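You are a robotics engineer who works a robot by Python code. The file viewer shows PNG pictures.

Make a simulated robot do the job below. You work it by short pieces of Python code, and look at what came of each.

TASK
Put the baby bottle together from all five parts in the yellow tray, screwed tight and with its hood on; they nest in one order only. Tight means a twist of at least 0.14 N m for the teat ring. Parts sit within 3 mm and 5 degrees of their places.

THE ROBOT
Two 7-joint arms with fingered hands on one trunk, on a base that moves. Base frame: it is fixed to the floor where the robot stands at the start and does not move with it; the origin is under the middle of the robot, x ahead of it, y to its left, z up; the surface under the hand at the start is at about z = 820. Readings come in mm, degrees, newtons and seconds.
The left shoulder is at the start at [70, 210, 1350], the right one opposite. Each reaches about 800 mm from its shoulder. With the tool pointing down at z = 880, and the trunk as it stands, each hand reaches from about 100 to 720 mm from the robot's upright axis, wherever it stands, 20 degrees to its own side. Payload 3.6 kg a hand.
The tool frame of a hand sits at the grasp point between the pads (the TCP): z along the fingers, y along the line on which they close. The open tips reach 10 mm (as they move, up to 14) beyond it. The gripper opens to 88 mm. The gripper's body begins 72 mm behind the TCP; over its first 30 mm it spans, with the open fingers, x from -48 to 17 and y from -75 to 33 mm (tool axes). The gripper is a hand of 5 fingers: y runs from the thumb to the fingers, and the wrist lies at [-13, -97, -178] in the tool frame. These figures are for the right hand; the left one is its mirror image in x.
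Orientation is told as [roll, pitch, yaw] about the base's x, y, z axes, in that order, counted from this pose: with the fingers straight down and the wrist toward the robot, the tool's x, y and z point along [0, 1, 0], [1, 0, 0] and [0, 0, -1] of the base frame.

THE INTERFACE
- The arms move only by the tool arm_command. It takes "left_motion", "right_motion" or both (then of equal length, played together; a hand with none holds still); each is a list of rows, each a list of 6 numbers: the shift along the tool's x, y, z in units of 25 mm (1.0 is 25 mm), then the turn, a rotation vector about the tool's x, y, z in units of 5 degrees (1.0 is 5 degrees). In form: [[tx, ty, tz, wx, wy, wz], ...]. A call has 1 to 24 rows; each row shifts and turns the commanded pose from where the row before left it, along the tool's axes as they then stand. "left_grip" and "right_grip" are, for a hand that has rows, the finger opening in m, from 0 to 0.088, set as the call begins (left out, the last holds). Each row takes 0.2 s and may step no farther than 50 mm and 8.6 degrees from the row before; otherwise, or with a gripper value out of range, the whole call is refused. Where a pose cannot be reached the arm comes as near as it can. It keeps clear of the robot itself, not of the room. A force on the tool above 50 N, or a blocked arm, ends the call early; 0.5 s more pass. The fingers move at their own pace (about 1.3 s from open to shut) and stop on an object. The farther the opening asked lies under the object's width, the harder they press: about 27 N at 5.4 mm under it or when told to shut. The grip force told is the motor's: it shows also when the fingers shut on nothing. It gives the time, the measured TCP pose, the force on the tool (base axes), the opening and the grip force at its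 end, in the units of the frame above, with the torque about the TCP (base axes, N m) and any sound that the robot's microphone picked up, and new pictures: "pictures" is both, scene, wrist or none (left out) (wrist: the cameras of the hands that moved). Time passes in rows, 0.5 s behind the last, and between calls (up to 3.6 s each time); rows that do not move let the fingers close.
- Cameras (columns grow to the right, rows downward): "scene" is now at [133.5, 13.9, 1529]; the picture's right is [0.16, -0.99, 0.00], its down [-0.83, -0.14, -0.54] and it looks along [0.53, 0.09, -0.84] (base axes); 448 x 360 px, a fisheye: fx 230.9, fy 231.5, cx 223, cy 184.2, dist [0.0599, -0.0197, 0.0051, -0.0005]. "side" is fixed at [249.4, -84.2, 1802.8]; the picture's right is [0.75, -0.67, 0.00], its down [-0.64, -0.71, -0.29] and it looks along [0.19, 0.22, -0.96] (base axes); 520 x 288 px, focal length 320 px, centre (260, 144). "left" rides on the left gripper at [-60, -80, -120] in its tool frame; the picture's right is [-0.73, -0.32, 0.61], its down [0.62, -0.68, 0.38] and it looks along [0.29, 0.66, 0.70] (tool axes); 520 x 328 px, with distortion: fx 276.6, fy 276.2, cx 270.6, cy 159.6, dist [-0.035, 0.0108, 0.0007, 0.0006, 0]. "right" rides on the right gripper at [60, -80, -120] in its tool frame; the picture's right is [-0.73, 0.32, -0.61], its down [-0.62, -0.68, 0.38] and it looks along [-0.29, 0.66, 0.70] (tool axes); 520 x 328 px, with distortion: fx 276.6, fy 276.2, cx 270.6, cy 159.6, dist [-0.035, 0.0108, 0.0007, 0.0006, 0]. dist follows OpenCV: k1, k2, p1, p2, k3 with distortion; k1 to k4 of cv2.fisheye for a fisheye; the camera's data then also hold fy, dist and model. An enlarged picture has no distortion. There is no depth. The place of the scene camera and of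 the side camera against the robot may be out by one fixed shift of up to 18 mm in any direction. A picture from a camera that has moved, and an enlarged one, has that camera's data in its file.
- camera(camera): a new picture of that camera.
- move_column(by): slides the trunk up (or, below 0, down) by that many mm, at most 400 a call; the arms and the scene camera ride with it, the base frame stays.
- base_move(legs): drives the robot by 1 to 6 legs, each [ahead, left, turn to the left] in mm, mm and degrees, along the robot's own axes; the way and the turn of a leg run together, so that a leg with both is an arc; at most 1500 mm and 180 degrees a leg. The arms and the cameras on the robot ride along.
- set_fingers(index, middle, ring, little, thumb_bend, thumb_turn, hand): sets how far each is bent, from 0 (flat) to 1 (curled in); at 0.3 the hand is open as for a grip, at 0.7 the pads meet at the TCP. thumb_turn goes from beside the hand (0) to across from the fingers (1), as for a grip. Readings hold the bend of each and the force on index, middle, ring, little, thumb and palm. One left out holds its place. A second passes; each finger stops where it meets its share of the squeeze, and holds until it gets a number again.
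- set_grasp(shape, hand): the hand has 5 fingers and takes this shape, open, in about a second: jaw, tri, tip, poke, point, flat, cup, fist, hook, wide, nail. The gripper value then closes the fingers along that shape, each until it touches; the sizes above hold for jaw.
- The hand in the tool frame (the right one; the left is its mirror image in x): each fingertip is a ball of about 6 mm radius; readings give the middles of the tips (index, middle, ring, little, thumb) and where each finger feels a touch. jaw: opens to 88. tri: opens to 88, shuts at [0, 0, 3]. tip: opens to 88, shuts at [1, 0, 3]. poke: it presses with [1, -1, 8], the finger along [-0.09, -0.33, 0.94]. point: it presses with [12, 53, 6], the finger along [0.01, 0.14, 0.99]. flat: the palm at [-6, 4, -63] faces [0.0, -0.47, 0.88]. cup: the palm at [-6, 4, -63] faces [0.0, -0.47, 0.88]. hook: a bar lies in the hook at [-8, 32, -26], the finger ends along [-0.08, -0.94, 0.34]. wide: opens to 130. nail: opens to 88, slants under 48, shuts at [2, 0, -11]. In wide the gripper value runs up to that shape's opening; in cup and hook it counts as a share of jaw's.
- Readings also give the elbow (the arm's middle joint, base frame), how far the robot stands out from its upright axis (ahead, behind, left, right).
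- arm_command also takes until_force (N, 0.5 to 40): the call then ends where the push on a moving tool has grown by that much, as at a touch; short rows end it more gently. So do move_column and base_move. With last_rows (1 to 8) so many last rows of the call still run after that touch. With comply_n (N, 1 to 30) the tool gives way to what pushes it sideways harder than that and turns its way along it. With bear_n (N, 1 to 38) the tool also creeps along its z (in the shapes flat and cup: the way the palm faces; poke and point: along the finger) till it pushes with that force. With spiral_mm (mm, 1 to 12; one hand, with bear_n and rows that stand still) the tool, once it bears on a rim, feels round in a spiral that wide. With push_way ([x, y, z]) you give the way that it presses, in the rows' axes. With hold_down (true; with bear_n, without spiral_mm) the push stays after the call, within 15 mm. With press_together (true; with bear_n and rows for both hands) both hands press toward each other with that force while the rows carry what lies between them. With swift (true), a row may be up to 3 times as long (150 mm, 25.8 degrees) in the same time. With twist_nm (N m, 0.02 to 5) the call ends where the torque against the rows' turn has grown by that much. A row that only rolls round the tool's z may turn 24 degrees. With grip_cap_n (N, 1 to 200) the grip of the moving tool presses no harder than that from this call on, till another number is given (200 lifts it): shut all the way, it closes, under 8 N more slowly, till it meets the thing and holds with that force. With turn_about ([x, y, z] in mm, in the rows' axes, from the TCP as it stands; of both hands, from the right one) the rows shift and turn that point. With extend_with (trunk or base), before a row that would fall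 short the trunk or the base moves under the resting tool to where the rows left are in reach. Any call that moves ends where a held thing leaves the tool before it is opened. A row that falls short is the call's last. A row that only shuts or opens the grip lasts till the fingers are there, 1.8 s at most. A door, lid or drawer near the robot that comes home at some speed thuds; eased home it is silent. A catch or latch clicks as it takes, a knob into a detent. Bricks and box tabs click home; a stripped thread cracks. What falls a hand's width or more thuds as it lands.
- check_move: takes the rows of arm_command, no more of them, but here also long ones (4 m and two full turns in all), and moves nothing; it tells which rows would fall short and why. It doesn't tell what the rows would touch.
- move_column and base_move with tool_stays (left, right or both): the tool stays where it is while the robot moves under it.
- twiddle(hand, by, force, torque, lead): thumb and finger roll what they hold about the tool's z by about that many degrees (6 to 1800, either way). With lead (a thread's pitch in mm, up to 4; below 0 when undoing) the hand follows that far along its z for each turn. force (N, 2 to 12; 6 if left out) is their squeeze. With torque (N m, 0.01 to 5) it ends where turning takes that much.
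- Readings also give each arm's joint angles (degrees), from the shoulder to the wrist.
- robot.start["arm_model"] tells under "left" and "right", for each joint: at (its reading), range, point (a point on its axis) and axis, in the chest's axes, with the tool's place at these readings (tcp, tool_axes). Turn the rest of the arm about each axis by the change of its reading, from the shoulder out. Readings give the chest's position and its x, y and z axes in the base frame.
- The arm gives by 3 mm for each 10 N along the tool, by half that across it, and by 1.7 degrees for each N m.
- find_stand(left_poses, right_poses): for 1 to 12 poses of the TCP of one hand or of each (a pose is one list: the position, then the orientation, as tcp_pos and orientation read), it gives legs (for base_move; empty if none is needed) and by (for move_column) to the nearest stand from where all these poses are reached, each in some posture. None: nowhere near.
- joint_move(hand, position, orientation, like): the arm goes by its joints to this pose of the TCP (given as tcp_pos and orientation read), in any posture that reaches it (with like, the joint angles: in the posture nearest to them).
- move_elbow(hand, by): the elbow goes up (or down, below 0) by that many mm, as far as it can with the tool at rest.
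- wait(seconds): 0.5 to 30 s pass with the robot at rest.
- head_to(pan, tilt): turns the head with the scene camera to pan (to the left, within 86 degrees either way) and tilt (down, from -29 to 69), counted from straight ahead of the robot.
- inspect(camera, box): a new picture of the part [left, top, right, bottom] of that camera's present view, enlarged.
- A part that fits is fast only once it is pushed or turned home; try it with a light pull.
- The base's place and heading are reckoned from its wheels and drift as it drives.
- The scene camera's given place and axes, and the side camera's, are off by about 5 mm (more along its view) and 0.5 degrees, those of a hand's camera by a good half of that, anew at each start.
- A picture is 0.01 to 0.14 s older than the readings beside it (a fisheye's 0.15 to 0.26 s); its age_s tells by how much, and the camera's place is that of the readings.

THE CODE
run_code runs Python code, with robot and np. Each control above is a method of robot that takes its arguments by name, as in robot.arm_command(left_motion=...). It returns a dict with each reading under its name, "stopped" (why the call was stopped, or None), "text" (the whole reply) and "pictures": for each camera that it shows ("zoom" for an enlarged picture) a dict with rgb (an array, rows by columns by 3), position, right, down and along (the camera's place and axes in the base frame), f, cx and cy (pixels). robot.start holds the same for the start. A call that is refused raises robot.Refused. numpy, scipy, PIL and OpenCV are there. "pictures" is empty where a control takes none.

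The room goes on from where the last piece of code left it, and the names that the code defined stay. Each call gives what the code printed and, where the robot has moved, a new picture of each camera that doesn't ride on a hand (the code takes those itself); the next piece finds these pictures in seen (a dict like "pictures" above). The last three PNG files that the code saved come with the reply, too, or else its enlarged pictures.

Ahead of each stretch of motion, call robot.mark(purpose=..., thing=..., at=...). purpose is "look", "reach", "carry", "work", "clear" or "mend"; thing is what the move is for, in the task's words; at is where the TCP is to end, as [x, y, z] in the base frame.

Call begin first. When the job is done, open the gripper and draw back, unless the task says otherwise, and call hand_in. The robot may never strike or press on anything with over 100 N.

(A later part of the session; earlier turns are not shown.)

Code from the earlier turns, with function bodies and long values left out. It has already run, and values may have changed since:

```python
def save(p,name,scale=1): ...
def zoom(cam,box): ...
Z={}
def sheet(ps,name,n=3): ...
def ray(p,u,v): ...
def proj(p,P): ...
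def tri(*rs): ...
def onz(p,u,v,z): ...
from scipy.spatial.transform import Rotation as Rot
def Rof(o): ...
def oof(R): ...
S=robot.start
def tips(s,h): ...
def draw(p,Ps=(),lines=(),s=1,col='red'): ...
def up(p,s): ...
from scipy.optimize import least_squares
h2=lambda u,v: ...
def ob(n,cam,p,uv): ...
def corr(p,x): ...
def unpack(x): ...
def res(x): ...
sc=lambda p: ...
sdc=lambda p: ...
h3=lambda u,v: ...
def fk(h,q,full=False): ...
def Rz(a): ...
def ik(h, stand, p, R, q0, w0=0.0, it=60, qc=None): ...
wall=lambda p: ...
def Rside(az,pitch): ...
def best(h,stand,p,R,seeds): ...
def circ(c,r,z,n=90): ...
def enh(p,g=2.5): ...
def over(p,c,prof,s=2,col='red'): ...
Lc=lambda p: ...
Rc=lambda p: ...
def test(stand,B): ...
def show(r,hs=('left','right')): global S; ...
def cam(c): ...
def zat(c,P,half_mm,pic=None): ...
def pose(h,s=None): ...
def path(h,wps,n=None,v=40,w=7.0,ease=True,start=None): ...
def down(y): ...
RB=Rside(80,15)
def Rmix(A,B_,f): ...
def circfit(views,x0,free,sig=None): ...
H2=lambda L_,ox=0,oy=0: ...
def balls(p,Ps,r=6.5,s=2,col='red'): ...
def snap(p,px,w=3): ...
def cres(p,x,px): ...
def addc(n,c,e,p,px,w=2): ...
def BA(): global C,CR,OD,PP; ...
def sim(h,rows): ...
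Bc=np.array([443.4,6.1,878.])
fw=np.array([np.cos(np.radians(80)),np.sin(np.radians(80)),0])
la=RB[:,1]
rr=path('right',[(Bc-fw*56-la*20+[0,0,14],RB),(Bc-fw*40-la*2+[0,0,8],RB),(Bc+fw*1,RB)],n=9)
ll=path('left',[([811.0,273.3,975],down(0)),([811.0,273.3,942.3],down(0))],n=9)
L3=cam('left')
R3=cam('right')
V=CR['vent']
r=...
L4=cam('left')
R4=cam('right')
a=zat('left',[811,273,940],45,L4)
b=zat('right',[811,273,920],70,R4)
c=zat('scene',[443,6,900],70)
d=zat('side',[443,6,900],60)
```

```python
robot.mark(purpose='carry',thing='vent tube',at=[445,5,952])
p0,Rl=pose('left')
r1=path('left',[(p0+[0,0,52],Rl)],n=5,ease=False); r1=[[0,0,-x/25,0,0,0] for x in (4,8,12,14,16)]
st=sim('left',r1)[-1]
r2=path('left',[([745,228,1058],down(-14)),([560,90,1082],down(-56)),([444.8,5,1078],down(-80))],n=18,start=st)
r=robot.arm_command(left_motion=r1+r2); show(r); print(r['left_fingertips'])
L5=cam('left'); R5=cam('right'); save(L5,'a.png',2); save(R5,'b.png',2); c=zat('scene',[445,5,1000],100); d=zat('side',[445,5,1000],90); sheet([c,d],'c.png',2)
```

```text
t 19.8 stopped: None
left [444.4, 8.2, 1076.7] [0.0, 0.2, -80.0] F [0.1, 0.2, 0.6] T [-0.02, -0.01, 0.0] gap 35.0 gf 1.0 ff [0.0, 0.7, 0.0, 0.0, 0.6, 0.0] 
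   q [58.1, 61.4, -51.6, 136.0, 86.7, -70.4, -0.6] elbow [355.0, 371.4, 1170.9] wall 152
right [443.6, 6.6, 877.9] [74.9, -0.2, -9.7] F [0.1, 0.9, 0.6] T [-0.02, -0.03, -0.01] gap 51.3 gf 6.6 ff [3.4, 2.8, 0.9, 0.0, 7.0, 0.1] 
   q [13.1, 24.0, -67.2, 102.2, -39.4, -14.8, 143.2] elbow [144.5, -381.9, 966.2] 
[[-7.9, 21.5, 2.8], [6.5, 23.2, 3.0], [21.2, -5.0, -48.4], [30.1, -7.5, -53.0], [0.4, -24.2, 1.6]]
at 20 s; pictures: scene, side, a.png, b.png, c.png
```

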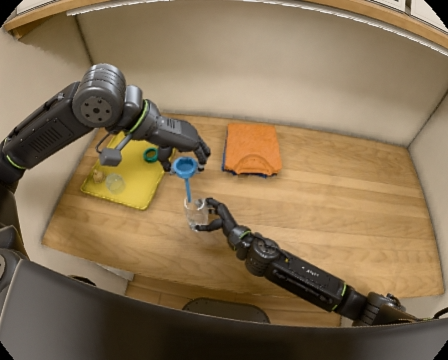

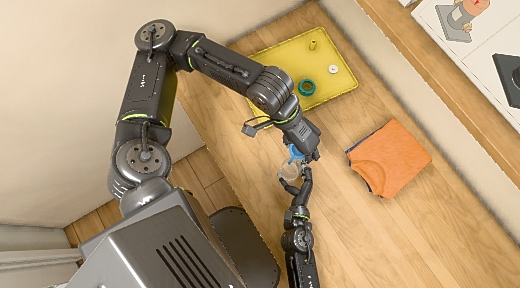

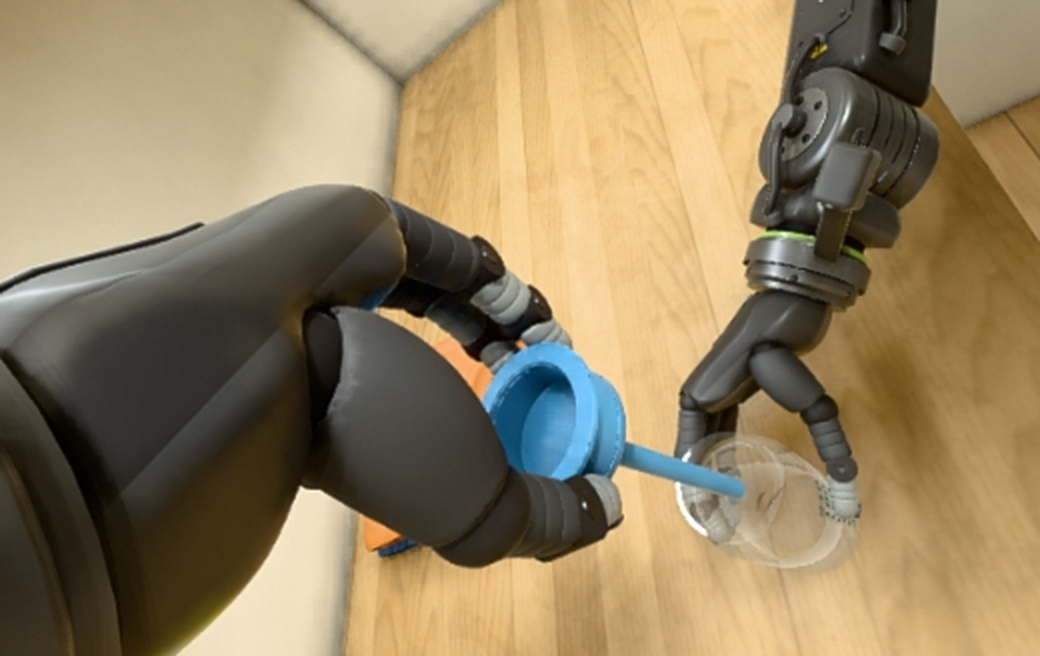

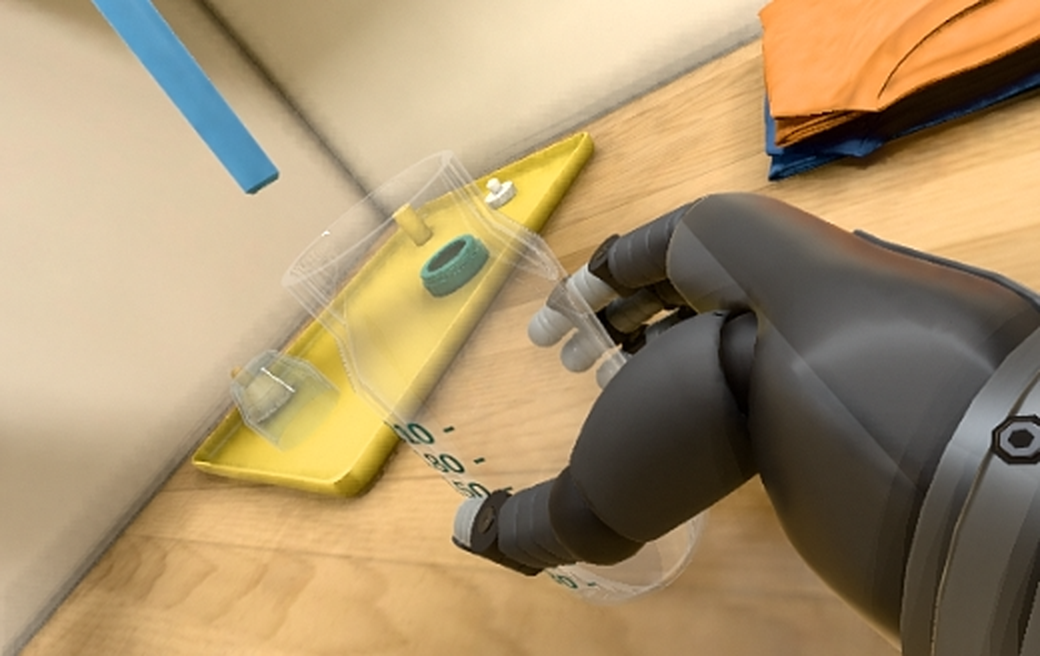

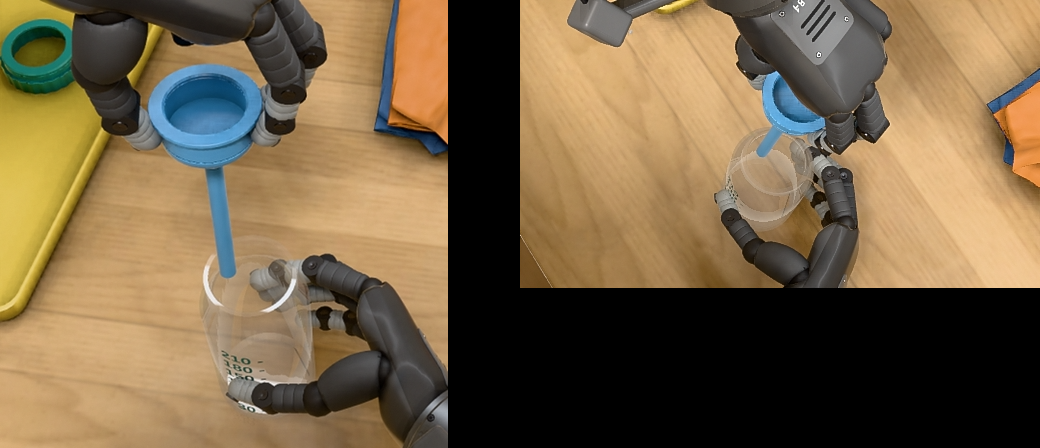

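```python
tip,e=tri(ray(Rc(R5),*h2(263,187)),ray(Lc(L5),*h2(742,490)),ray(sc(c),228,272),ray(sdc(d),244,153)); print('tip',tip,e)
fl,e=tri(ray(Lc(L5),*h2(537,413)),ray(sc(c),206,104)); print('flange',fl,e)
Z['L5','vent']=zat('left',[444,8,1070],36,L5); Z['L5','rim']=zat('left',[444,6,948],40,L5); Z['R5','rim']=zoom('right',[120,55,290,185]); Z['sc5','vent']=zat('scene',[444,8,1070],40)
sheet([up(Z['L5','vent'],2),up(enh(Z['L5','rim'],1.6),2)],'a.png',1); save(enh(Z['R5','rim'],1.6),'b.png',2); save(Z['sc5','vent'],'c.png',2)
```

```text
tip [435.   11.8 964.7] [0.1665833891571066, 3.9220337782362122, 1.9592539407907825, 2.5331934105609863]
flange [ 444.8    7.9 1084. ] [2.8514983618204846, 2.8514983618204353]
at 20 s; pictures: a.png, b.png, c.png
```

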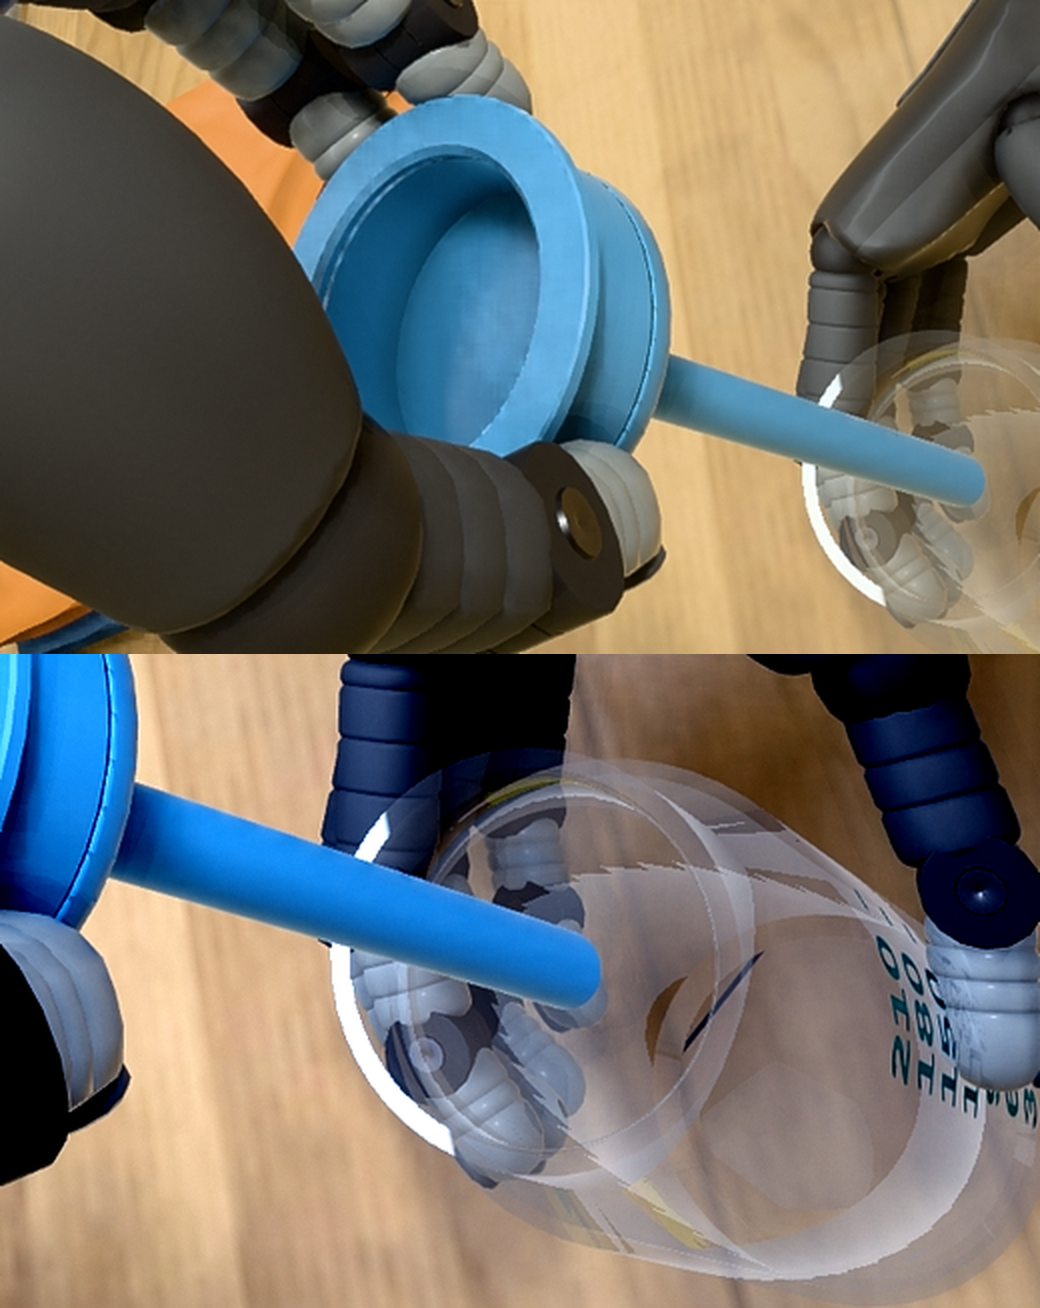

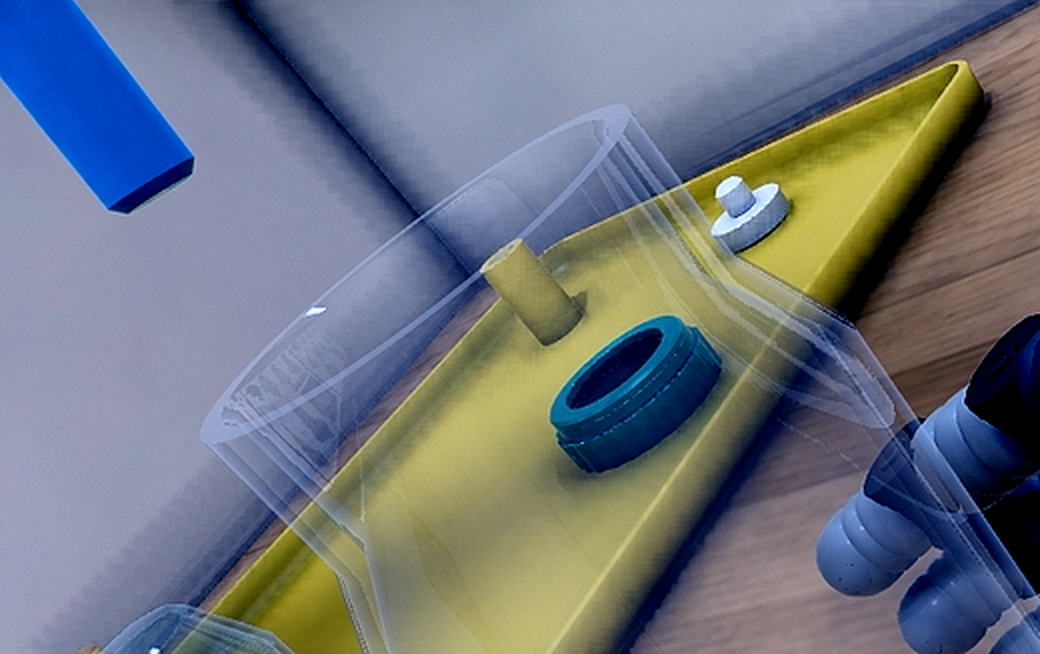

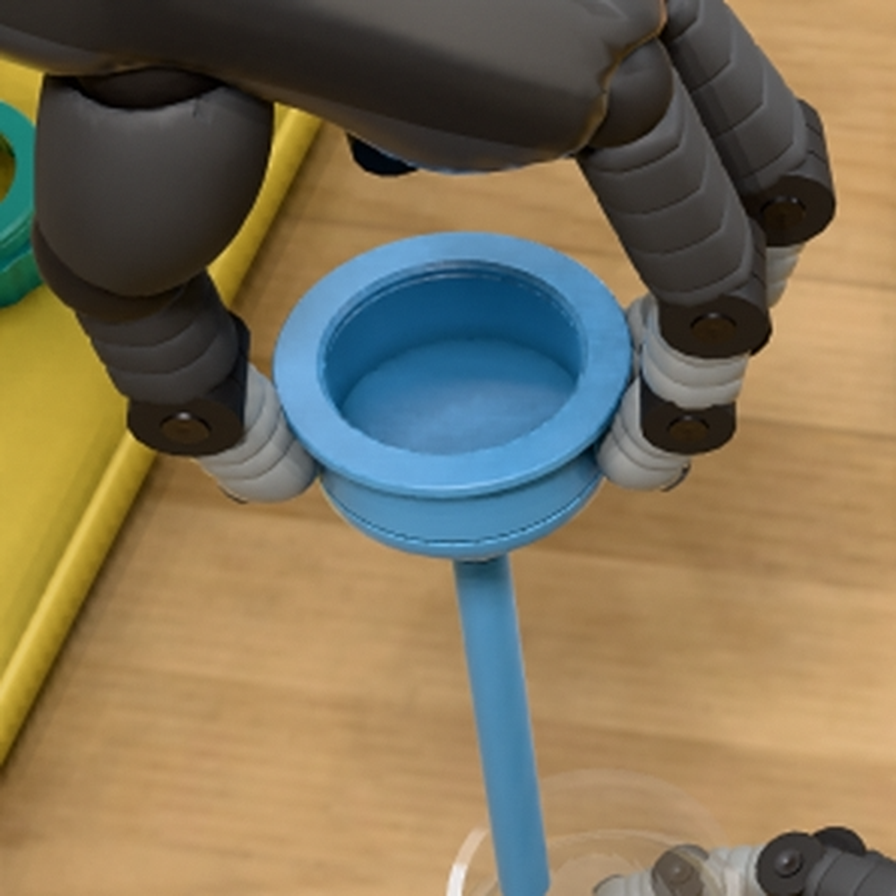

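```python
np.set_printoptions(precision=2)
rimR=snap(Z['R5','rim'],H2([(201,432),(230,385),(300,317),(400,237),(500,163),(570,120),(612,105),(629,113)]),2)
rimL=snap(Z['L5','rim'],H2([(330,965),(345,1050),(390,1112),(450,1155),(385,812),(470,760),(540,750),(620,760),(700,808),(745,880),(753,950)],0,654),2)
rb=circfit([(Rc(Z['R5','rim']),rimR)],[444,6,948,23.42],[1,1,1,0]); print('rim R',rb)
print('rim L',circfit([(Lc(Z['L5','rim']),rimL)],[444,6,948,23.42],[1,1,1,0]))
print('rim L z fixed',circfit([(Lc(Z['L5','rim']),rimL)],[444,6,948.2,23.42],[1,1,0,0]))
print('rim L+R',circfit([(Rc(Z['R5','rim']),rimR),(Lc(Z['L5','rim']),rimL)],[444,6,948,23.42],[1,1,1,1]))
def circ3(x,r,n=360):
    a=np.linspace(0,2*np.pi,n,endpoint=False); Rt=Rot.from_rotvec(np.radians([-x[4],x[3],0])).as_matrix()
    return x[:3]+np.stack([r*np.cos(a),r*np.sin(a),0*a],1)@Rt.T, Rt[:,2]
def eres(p,pts3,px):
    c=proj(p,pts3); n=len(c); d=(pts3.mean(0)-p['position'])@p['along']; px=np.array(px)
    i=((c[None]-px[:,None])**2).sum(2).argmin(1); t=c[(i+1)%n]-c[i-1]; t/=np.linalg.norm(t,axis=1)[:,None]; e=px-c[i]
    return (t[:,0]*e[:,1]-t[:,1]*e[:,0])*d/p['f']
fL=snap(Z['L5','vent'],H2([(297,245),(330,178),(390,118),(455,95),(520,108),(560,150),(583,230),(580,320),(555,390)]),2)
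fS=snap(Z['sc5','vent'],H2([(274,375),(290,315),(360,255),(460,232),(560,255),(615,305),(633,360),(610,420),(540,470),(440,488),(340,467),(290,420)]),2)
for nm,vw in (('L',[(Lc(Z['L5','vent']),fL)]),('S',[(sc(Z['sc5','vent']),fS)]),('LS',[(Lc(Z['L5','vent']),fL),(sc(Z['sc5','vent']),fS)])):
    s=least_squares(lambda x:np.concatenate([eres(p,circ3(x,22.76)[0],px) for p,px in vw]),[444,8,1084,4,-1.]); print(nm,s.x,np.std(s.fun))
tip,e=tri(ray(Rc(Z['R5','rim']),*h2(156,192)),ray(Lc(Z['L5','rim']),*h2(572,967-654))); print('tip',tip,e)
```

```text
rim R (array([441.74,   2.11, 948.16,  23.42]), np.float64(0.16059861960576144))
rim L (array([438.31,   7.49, 955.8 ,  23.42]), np.float64(0.43208141244908865))
rim L z fixed (array([440.42,   4.93, 948.2 ,  23.42]), np.float64(0.8829308804986601))
rim L+R (array([440.92,   4.59, 947.71,  24.35]), np.float64(0.7094752960111703))
L [ 448.14    6.57 1078.29    5.09   -1.67] 0.1149305700702399
S [ 451.84    9.09 1079.65    4.8    -1.93] 0.20716016920813243
LS [ 448.22    8.76 1082.15    3.29   -2.94] 1.162509118086766
tip [433.63  11.55 964.44] [1.2520392416427248, 1.252039241642715]
at 20 s; pictures: none, as the robot has not moved
```

```python
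def upright(u):
    u=np.array(u,float); u/=np.linalg.norm(u); a=np.cross(u,[0,0,1.]); n=np.linalg.norm(a)
    return Rot.from_rotvec(a/n*np.arcsin(n)).as_matrix() if n>1e-9 else np.eye(3)
p0,Rl=pose('left'); F=np.array([448.0,7.0,1079]); Q=upright([0.1,-0.035,1])
def tcp_for(Fnew): return np.array(Fnew)+Q@(p0-F)
robot.mark(purpose='carry',thing='vent tube',at=[440,5,958])
r=robot.arm_command(left_motion=path('left',[(tcp_for([442,4.5,1060]),Q@Rl),(tcp_for([441.5,4.5,972]),Q@Rl)],n=10)); show(r); print(r['left_fingertips'])
L6=cam('left'); R6=cam('right'); Z['L6']=zat('left',[442,5,960],42,L6); Z['R6']=zoom('right',[90,25,300,185]); Z['sc6']=zat('scene',[442,5,960],45)
save(Z['L6'],'a.png',2); save(Z['R6'],'b.png',2); save(Z['sc6'],'c.png',2)
```

```text
t 22.2 stopped: None
left [436.4, 3.2, 969.8] [5.1, -2.9, -80.2] F [-0.6, 0.8, -0.8] T [0.02, 0.01, -0.01] gap 35.0 gf 0.9 ff [0.0, 0.5, 0.0, 0.1, 0.6, 0.0] 
   q [40.9, 63.8, -59.5, 137.2, 63.0, -54.1, -3.9] elbow [318.2, 384.6, 1134.9] wall 145
right [443.7, 6.5, 877.7] [74.9, -0.1, -9.7] F [0.3, -1.2, -0.4] T [0.01, -0.02, 0.01] gap 51.4 gf 6.7 ff [3.4, 2.8, 1.0, 0.1, 7.0, 0.0] 
   q [13.1, 24.0, -67.1, 102.1, -39.4, -14.7, 143.2] elbow [144.5, -381.9, 966.2] 
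[[-7.9, 21.5, 2.8], [6.5, 23.2, 3.0], [21.2, -5.0, -48.4], [30.1, -7.5, -53.0], [0.4, -24.2, 1.6]]
at 22 s; pictures: scene, side, a.png, b.png, c.png
```

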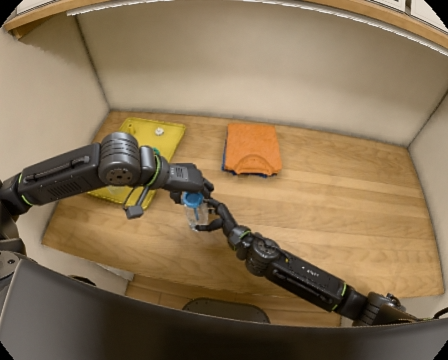

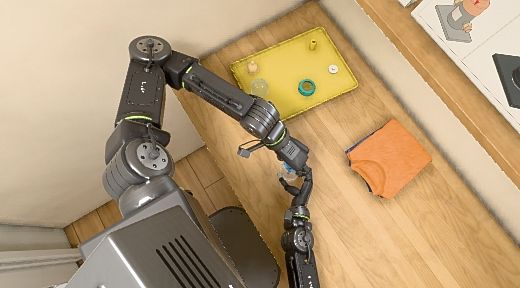

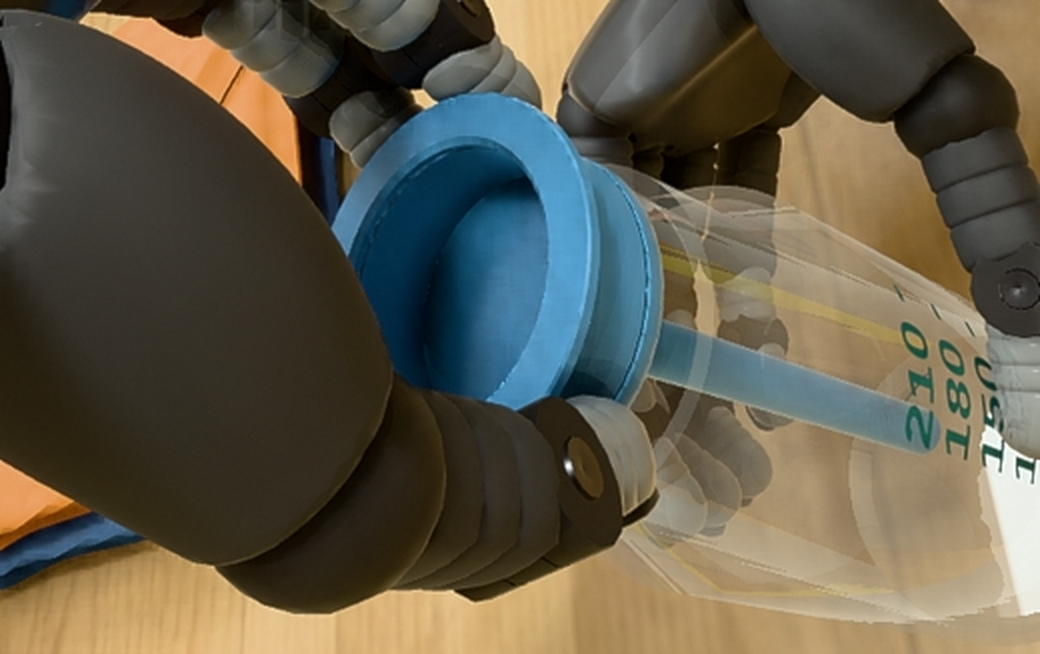

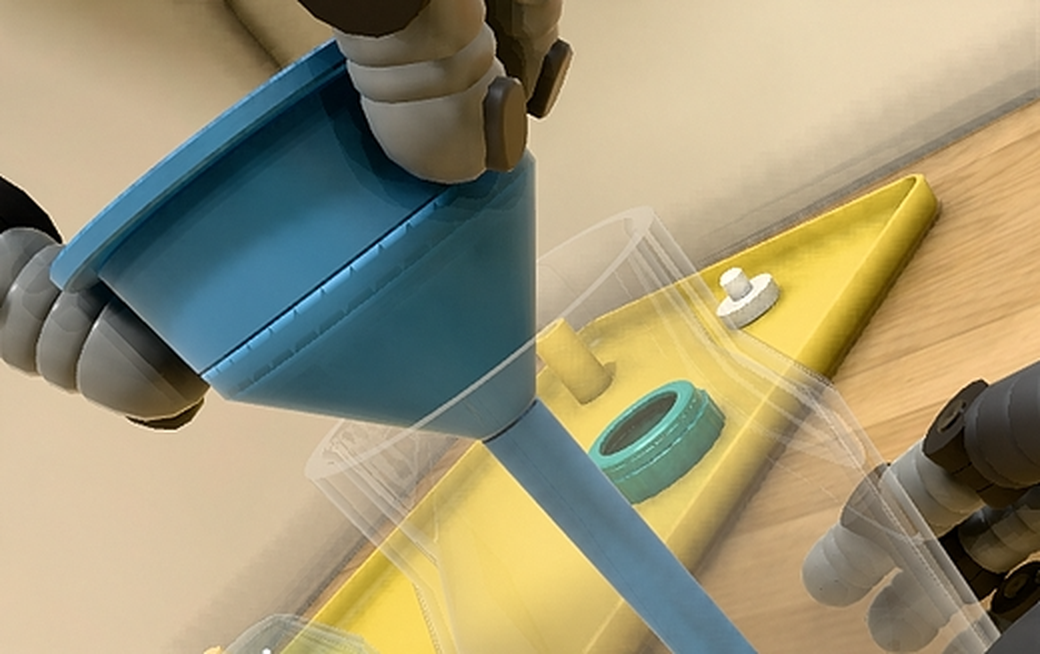

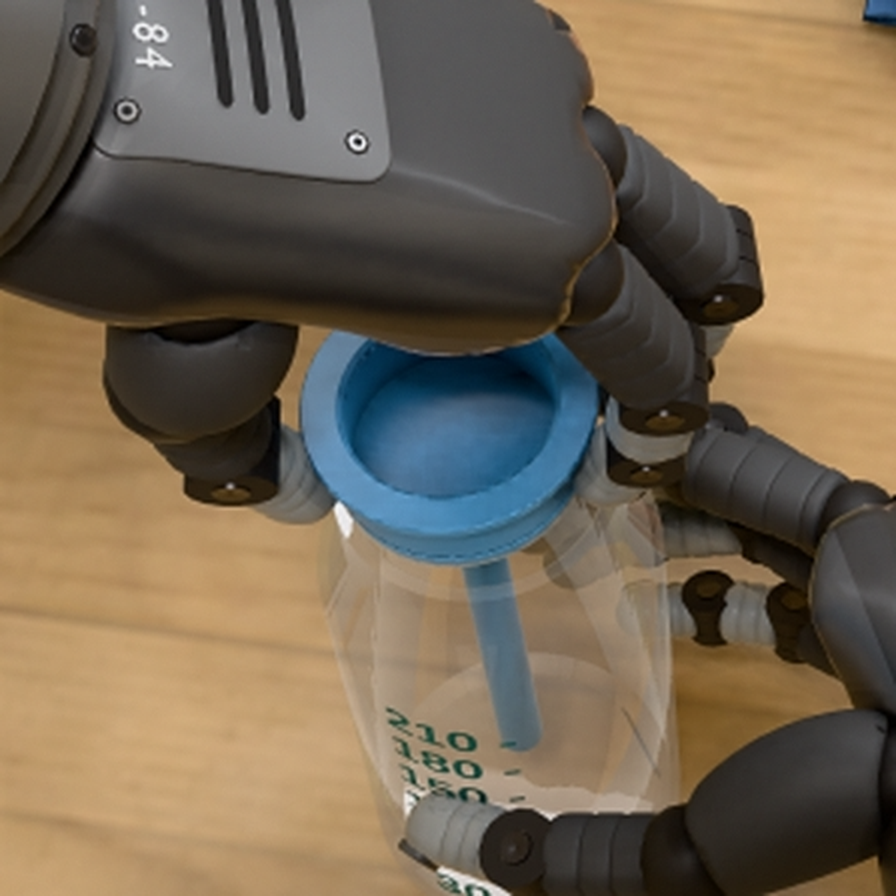

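```python
pR=Rc(Z['R6']); pL=Lc(Z['L6']); pS=sc(Z['sc6'])
rimR6=snap(Z['R6'],H2([(305,468),(320,440),(337,421),(550,252),(600,220),(635,205),(652,210)]),2)
rimL6=snap(Z['L6'],H2([(630,168),(675,205),(703,260),(711,330),(700,390),(680,435)]),2)
print('rim',circfit([(Rc(Z['R5','rim']),rimR),(pL,rimL6)],[442,4,948,24],[1,1,1,1]))
def lat(p,a,b,z):
    # centre ray between two silhouette points, with the half angle
    (o,d1),(o,d2)=ray(p,*h2(*a)),ray(p,*h2(*b)); d=d1+d2; d/=np.linalg.norm(d); return o,d,np.arccos(d1@d2)/2
def latc(p,a,b,near):
    o,d,ha=lat(p,a,b,0); t=(np.array(near)-o)[:2]@d[:2]/(d[:2]@d[:2]); return o+t*d,t*np.sin(ha)
near=[441.5,4.5,950]
print('rim',latc(pR,(305,468),(652,208),near)); print('cyl bottom',latc(pR,(222,398),(533,157),near)); print('cone bottom',latc(pR,(483,441),(538,400),near)); print('tube',latc(pR,(668,650),(735,630),near))
fL=snap(Z['L6'],H2([(335,222),(365,165),(420,115),(478,92),(530,105),(565,138),(586,210),(582,290),(558,365)]),2)
fS=snap(Z['sc6'],H2([(302,415),(312,370),(335,337),(580,352),(598,400),(585,460),(530,512),(440,532),(360,510),(315,465)]),2)
for nm,vw in (('L',[(pL,fL)]),('S',[(pS,fS)]),('LS',[(pL,fL),(pS,fS)])):
    s=least_squares(lambda x:np.concatenate([eres(p,circ3(x,22.76)[0],px) for p,px in vw]),[440,4,978,0,0.]); print(nm,s.x,np.std(s.fun))
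print('cone bottom tri',tri(lat(pR,(483,441),(538,400),0)[:2],ray(pL,*h2(655,345))))
for z in (941,900,863): print(z,onz(pL,*h2(655,345),z),onz(pL,*h2(925,428),z),onz(pS,*h2(518,738),z))
```

```text
rim (array([443.74,   4.53, 947.59,  24.56]), np.float64(0.2646889248026598))
rim (array([443.59,   1.96, 947.98]), np.float64(22.864835703732183))
cyl bottom (array([441.16,   4.89, 958.85]), np.float64(19.811595896903995))
cone bottom (array([441.15,   4.9 , 939.02]), np.float64(3.7758187054619587))
tube (array([440.88,   5.2 , 902.73]), np.float64(4.380751511866073))
L [437.9    6.16 975.46   0.15  -1.09] 0.13880068843999907
S [441.46   4.95 974.45   6.27  -6.47] 0.18904708858195343
LS [440.68   4.94 973.89  -1.1   -0.97] 1.1548705951391545
cone bottom tri (array([437.64,   4.87, 937.7 ]), [2.939902374121447, 2.9399023741214236])
941 [432.81   8.9  941.  ] [403.54  31.98 941.  ] [401.49  -4.32 941.  ]
900 [457.16 -11.72 900.  ] [418.89  18.45 900.  ] [419.77  -0.03 900.  ]
863 [479.13 -30.32 863.  ] [432.74   6.24 863.  ] [436.27   3.84 863.  ]
at 22 s; pictures: none, as the robot has not moved
```

```python
np.set_printoptions(precision=1)
def rel(h,ds):
    R=pose(h)[1]; return [[float(x) for x in np.r_[R.T@np.array(d,float)/25,0,0,0]] for d in ds]
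r=robot.arm_command(left_motion=rel('left',[[2.8,-2.0,-2.5],[0,0,-3],[0,0,-2.5],[0,0,-2]]),until_force=3); show(r)
Z['R7']=zoom('right',[90,25,300,185]); Z['L7']=zat('left',[442,5,960],42); save(Z['R7'],'a.png',2); save(Z['L7'],'b.png',2)
```

```text
t 23.8 stopped: None
left [438.5, 2.6, 959.9] [5.1, -2.9, -80.2] F [0.8, 0.3, -0.5] T [0.01, -0.01, 0.01] gap 35.0 gf 0.5 ff [0.0, 0.5, 0.0, 0.1, 0.5, 0.0] 
   q [40.0, 63.0, -60.3, 135.6, 61.9, -53.1, -4.8] elbow [321.5, 381.5, 1132.7] wall 148
right [443.6, 6.5, 877.7] [74.9, -0.1, -9.7] F [0.1, -1.4, 0.0] T [-0.05, -0.02, -0.01] gap 51.4 gf 7.4 ff [3.5, 2.5, 0.9, 0.0, 7.1, 0.0] 
   q [13.1, 24.0, -67.1, 102.1, -39.4, -14.7, 143.3] elbow [144.5, -381.9, 966.2]
at 24 s; pictures: scene, side, a.png, b.png
```

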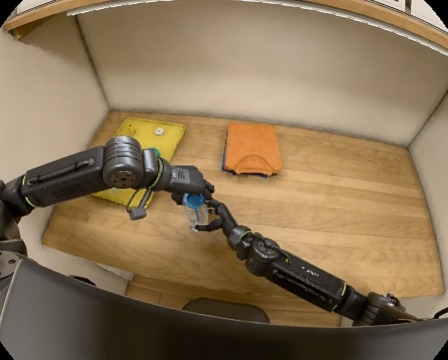

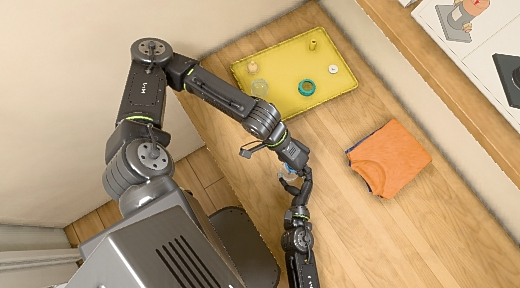

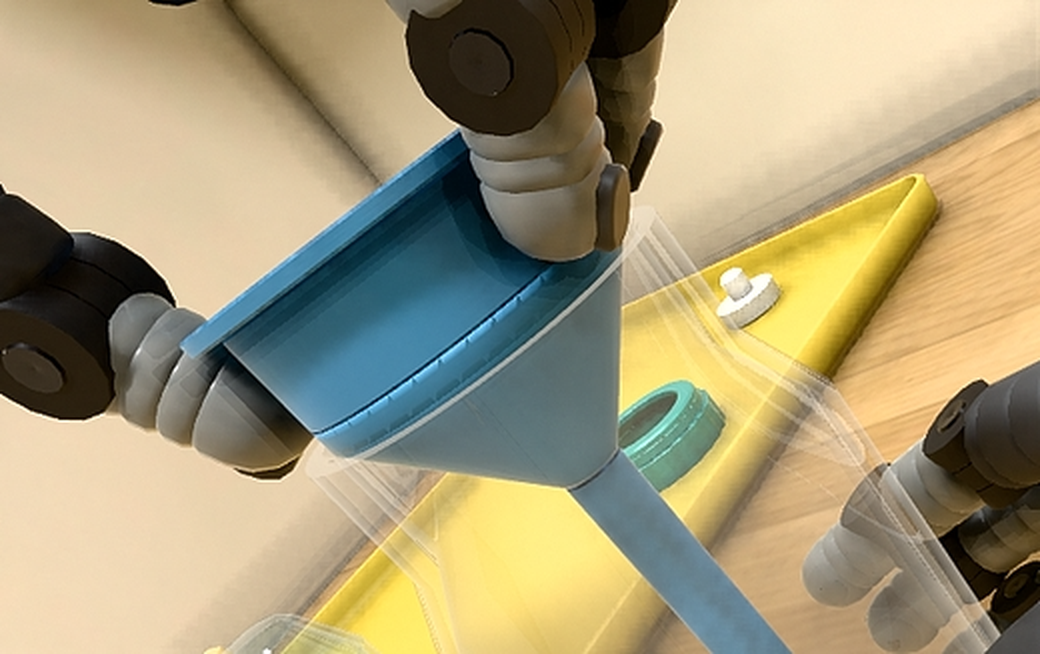

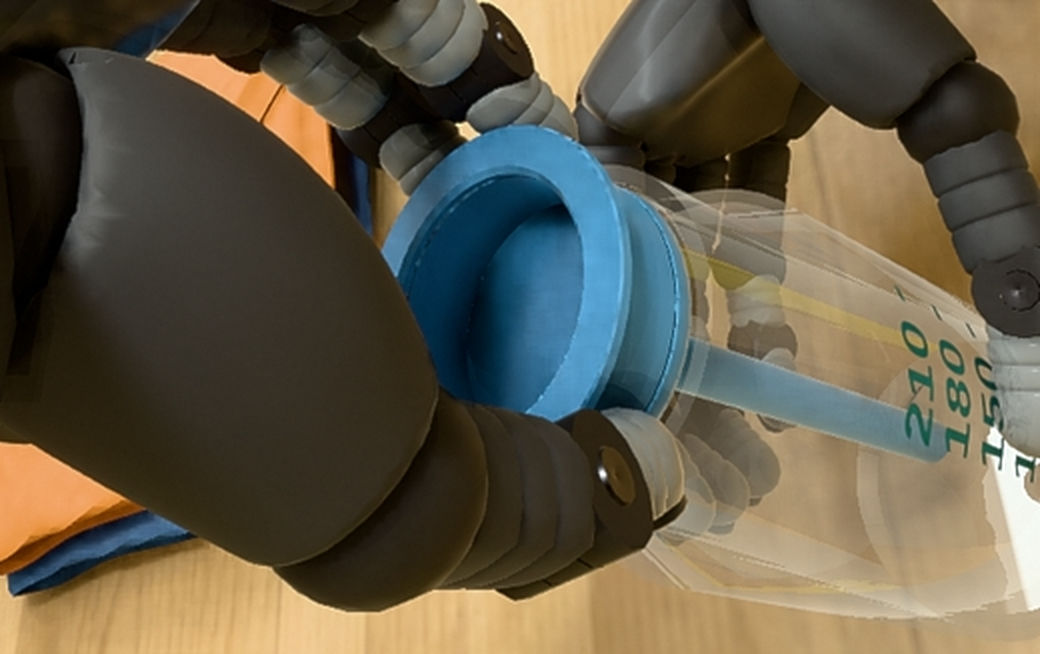

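```python
robot.mark(purpose='clear',thing='vent tube',at=[438.5,2.6,958])
r=robot.arm_command(left_motion=rel('left',[[0,0,-1.5],[0,0,0]]),left_grip=0.056); show(r); print([l for l in r['text'].split('\n') if 'sound' in l.lower() or 'hear' in l.lower()])
Z['R8']=zoom('right',[90,25,300,185]); Z['L8']=zat('left',[442,5,950],42); Z['sc8']=zat('scene',[442,5,950],45); save(Z['R8'],'a.png',2); save(Z['L8'],'b.png',2); save(Z['sc8'],'c.png',2)
```

```text
t 24.8 stopped: None
left [439.0, 2.7, 958.1] [5.1, -2.9, -80.2] F [-0.9, -0.8, -0.2] T [-0.03, 0.01, 0.0] gap 50.5 gf 0.0 ff [0.1, 0.0, 0.1, 0.0, 0.0, 0.0] 
   q [39.8, 63.1, -60.4, 135.5, 61.7, -52.9, -4.8] elbow [320.6, 382.7, 1131.4] wall 147
right [443.6, 6.5, 877.7] [74.9, -0.1, -9.7] F [0.6, -0.2, 0.5] T [-0.03, 0.0, 0.02] gap 49.8 gf 5.3 ff [3.4, 1.6, 0.6, 0.0, 5.9, 0.0] 
   q [13.1, 24.0, -67.1, 102.1, -39.4, -14.7, 143.3] elbow [144.5, -381.9, 966.2] 
[]
at 25 s; pictures: scene, side, a.png, b.png, c.png
```

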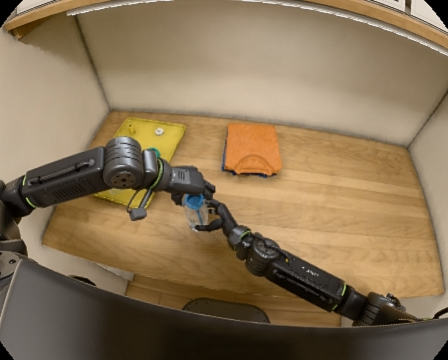

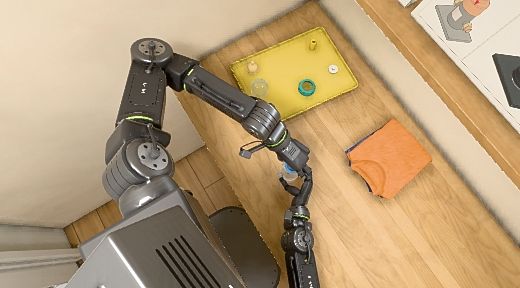

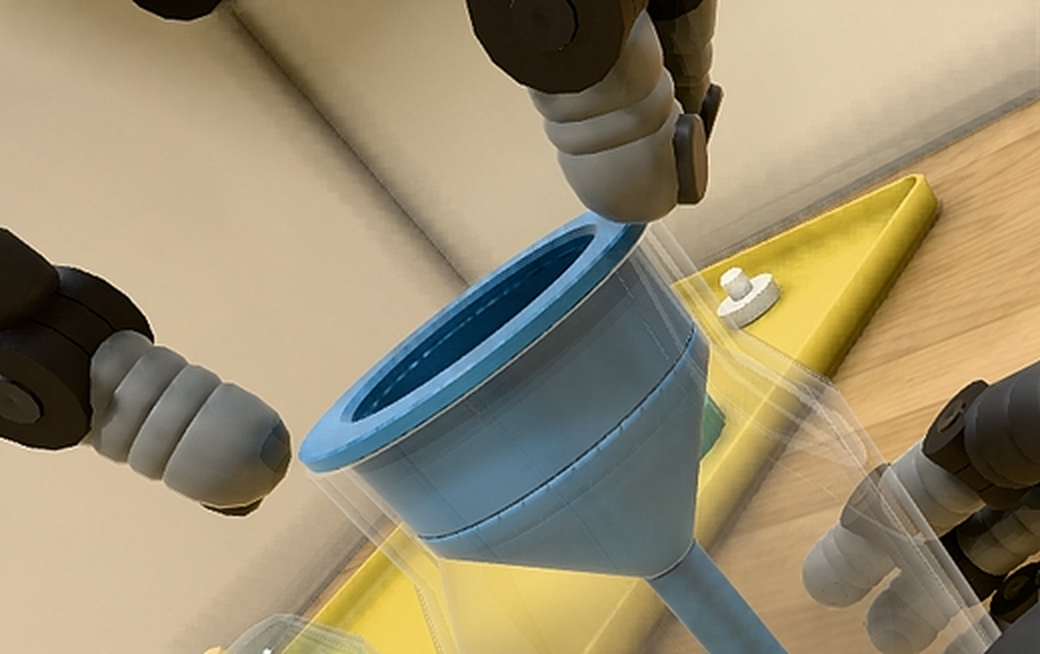

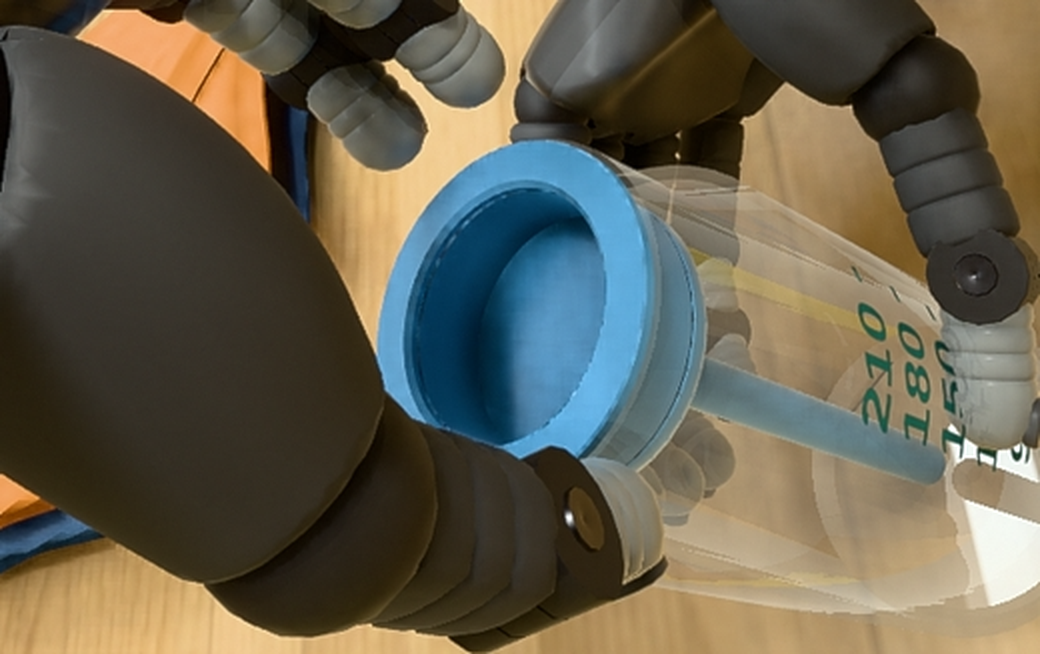

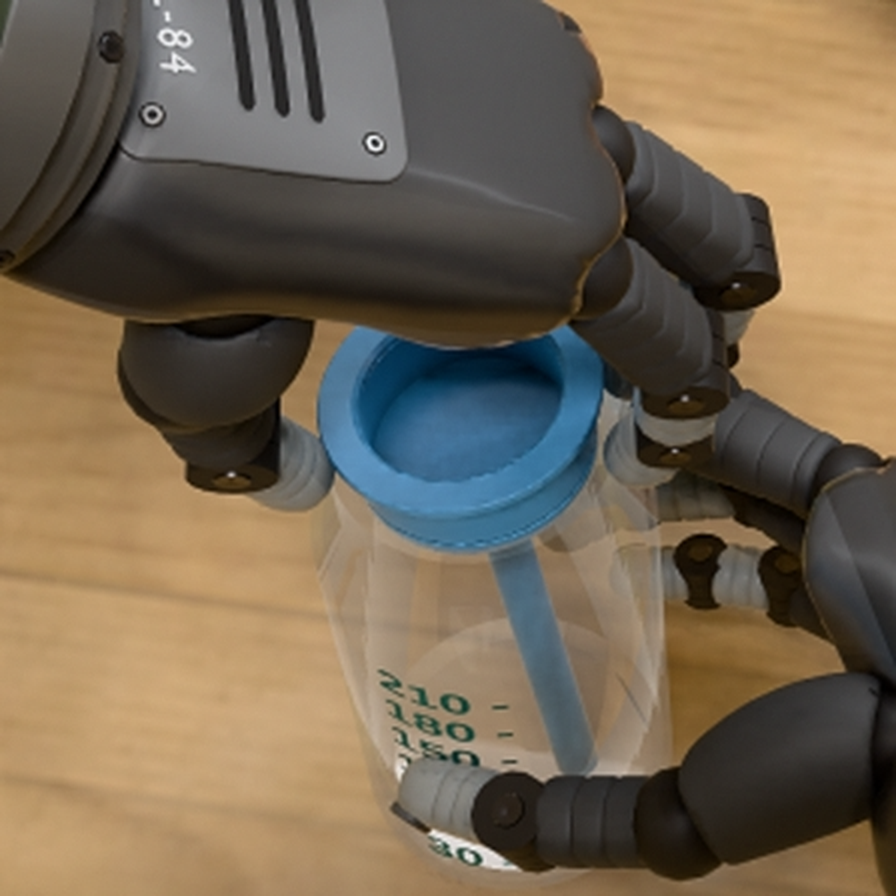

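```python
np.set_printoptions(precision=2)
S8=S
fL8=snap(Z['L8'],H2([(378,335),(390,270),(430,198),(480,155),(540,140),(595,155),(628,200),(644,270),(632,350),(598,422),(385,385)]),2)
fR8=snap(Z['R8'],H2([(300,455),(318,423),(360,378),(430,315),(500,262),(560,225),(585,213)]),2)
fS8=snap(Z['sc8'],H2([(318,410),(328,365),(352,330),(578,328),(602,375),(595,425),(550,485),(470,518),(390,511),(335,465)]),2)
print('L',circfit([(Lc(Z['L8']),fL8)],[441,4,950,22.76],[1,1,1,0])); print('R',circfit([(Rc(Z['R8']),fR8)],[441,4,950,22.76],[1,1,1,0])); print('S',circfit([(sc(Z['sc8']),fS8)],[441,4,950,22.76],[1,1,1,0]))
print('R axis',latc(Rc(Z['R8']),(438,558),(708,350),[442,4,932]),latc(Rc(Z['R8']),(649,578),(694,541),[442,4,912]))
np.set_printoptions(precision=1)
robot.mark(purpose='reach',thing='white insert',at=[802,164,844])
p0,Rl=pose('left')
rows=path('left',[(p0+[2,1,25],Rl),([520,45,990],down(-62)),([730,135,935],down(-18)),([802.2,164.5,880],down(-5))],n=17)
print(robot.check_move(left_motion=rows)['text'][:150])
r=robot.arm_command(left_motion=rows); show(r); print(r['left_fingertips'])
Z['L9']=zat('left',[803,164,840],30); Z['R9']=zat('right',[803,164,860],45); save(Z['L9'],'a.png',2); save(Z['R9'],'b.png',2); Z['R9b']=zoom('right',[90,25,300,185]); save(Z['R9b'],'c.png',2)
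```

```text
L (array([444.8 ,   1.33, 945.85,  22.76]), np.float64(0.14246377617307285))
R (array([449.72,   8.95, 949.25,  22.76]), np.float64(0.11875745057958857))
S (array([454.91,   5.98, 942.91,  22.76]), np.float64(0.545121527407371))
R axis (array([443.11,   2.67, 931.58]), np.float64(19.221813502479176)) (array([443.26,   2.48, 913.72]), np.float64(3.5407856386774923))
every row is in reach
left fingertips at the last pose, as now bent (base frame): [[834.0, 152.0, 877.0], [835.0, 167.0, 878.0], [800.0, 184.0, 928.0]
t 28.9 stopped: None
left [802.4, 163.8, 879.3] [0.1, -0.1, -5.2] F [0.5, 0.0, 0.1] T [0.02, -0.01, -0.01] gap 55.6 gf 0.1 ff [0.1, 0.1, 0.1, 0.1, 0.0, 0.1] 
   q [57.5, 32.1, -53.6, 45.2, 49.0, -46.4, 15.9] elbow [421.7, 240.1, 1112.8] wall 271
right [443.6, 6.6, 877.8] [74.9, -0.1, -9.7] F [0.3, -0.4, 0.0] T [0.01, -0.03, 0.03] gap 50.5 gf 4.4 ff [3.2, 2.0, 0.7, 0.0, 5.9, 0.1] 
   q [13.1, 24.0, -67.2, 102.3, -39.4, -14.9, 143.2] elbow [144.5, -381.9, 966.2] 
[[-8.2, 33.5, 3.6], [6.8, 34.0, 2.5], [21.2, -5.1, -47.4], [31.2, -6.3, -51.8], [-0.4, -35.4, 1.7]]
at 29 s; pictures: scene, side, a.png, b.png, c.png
```

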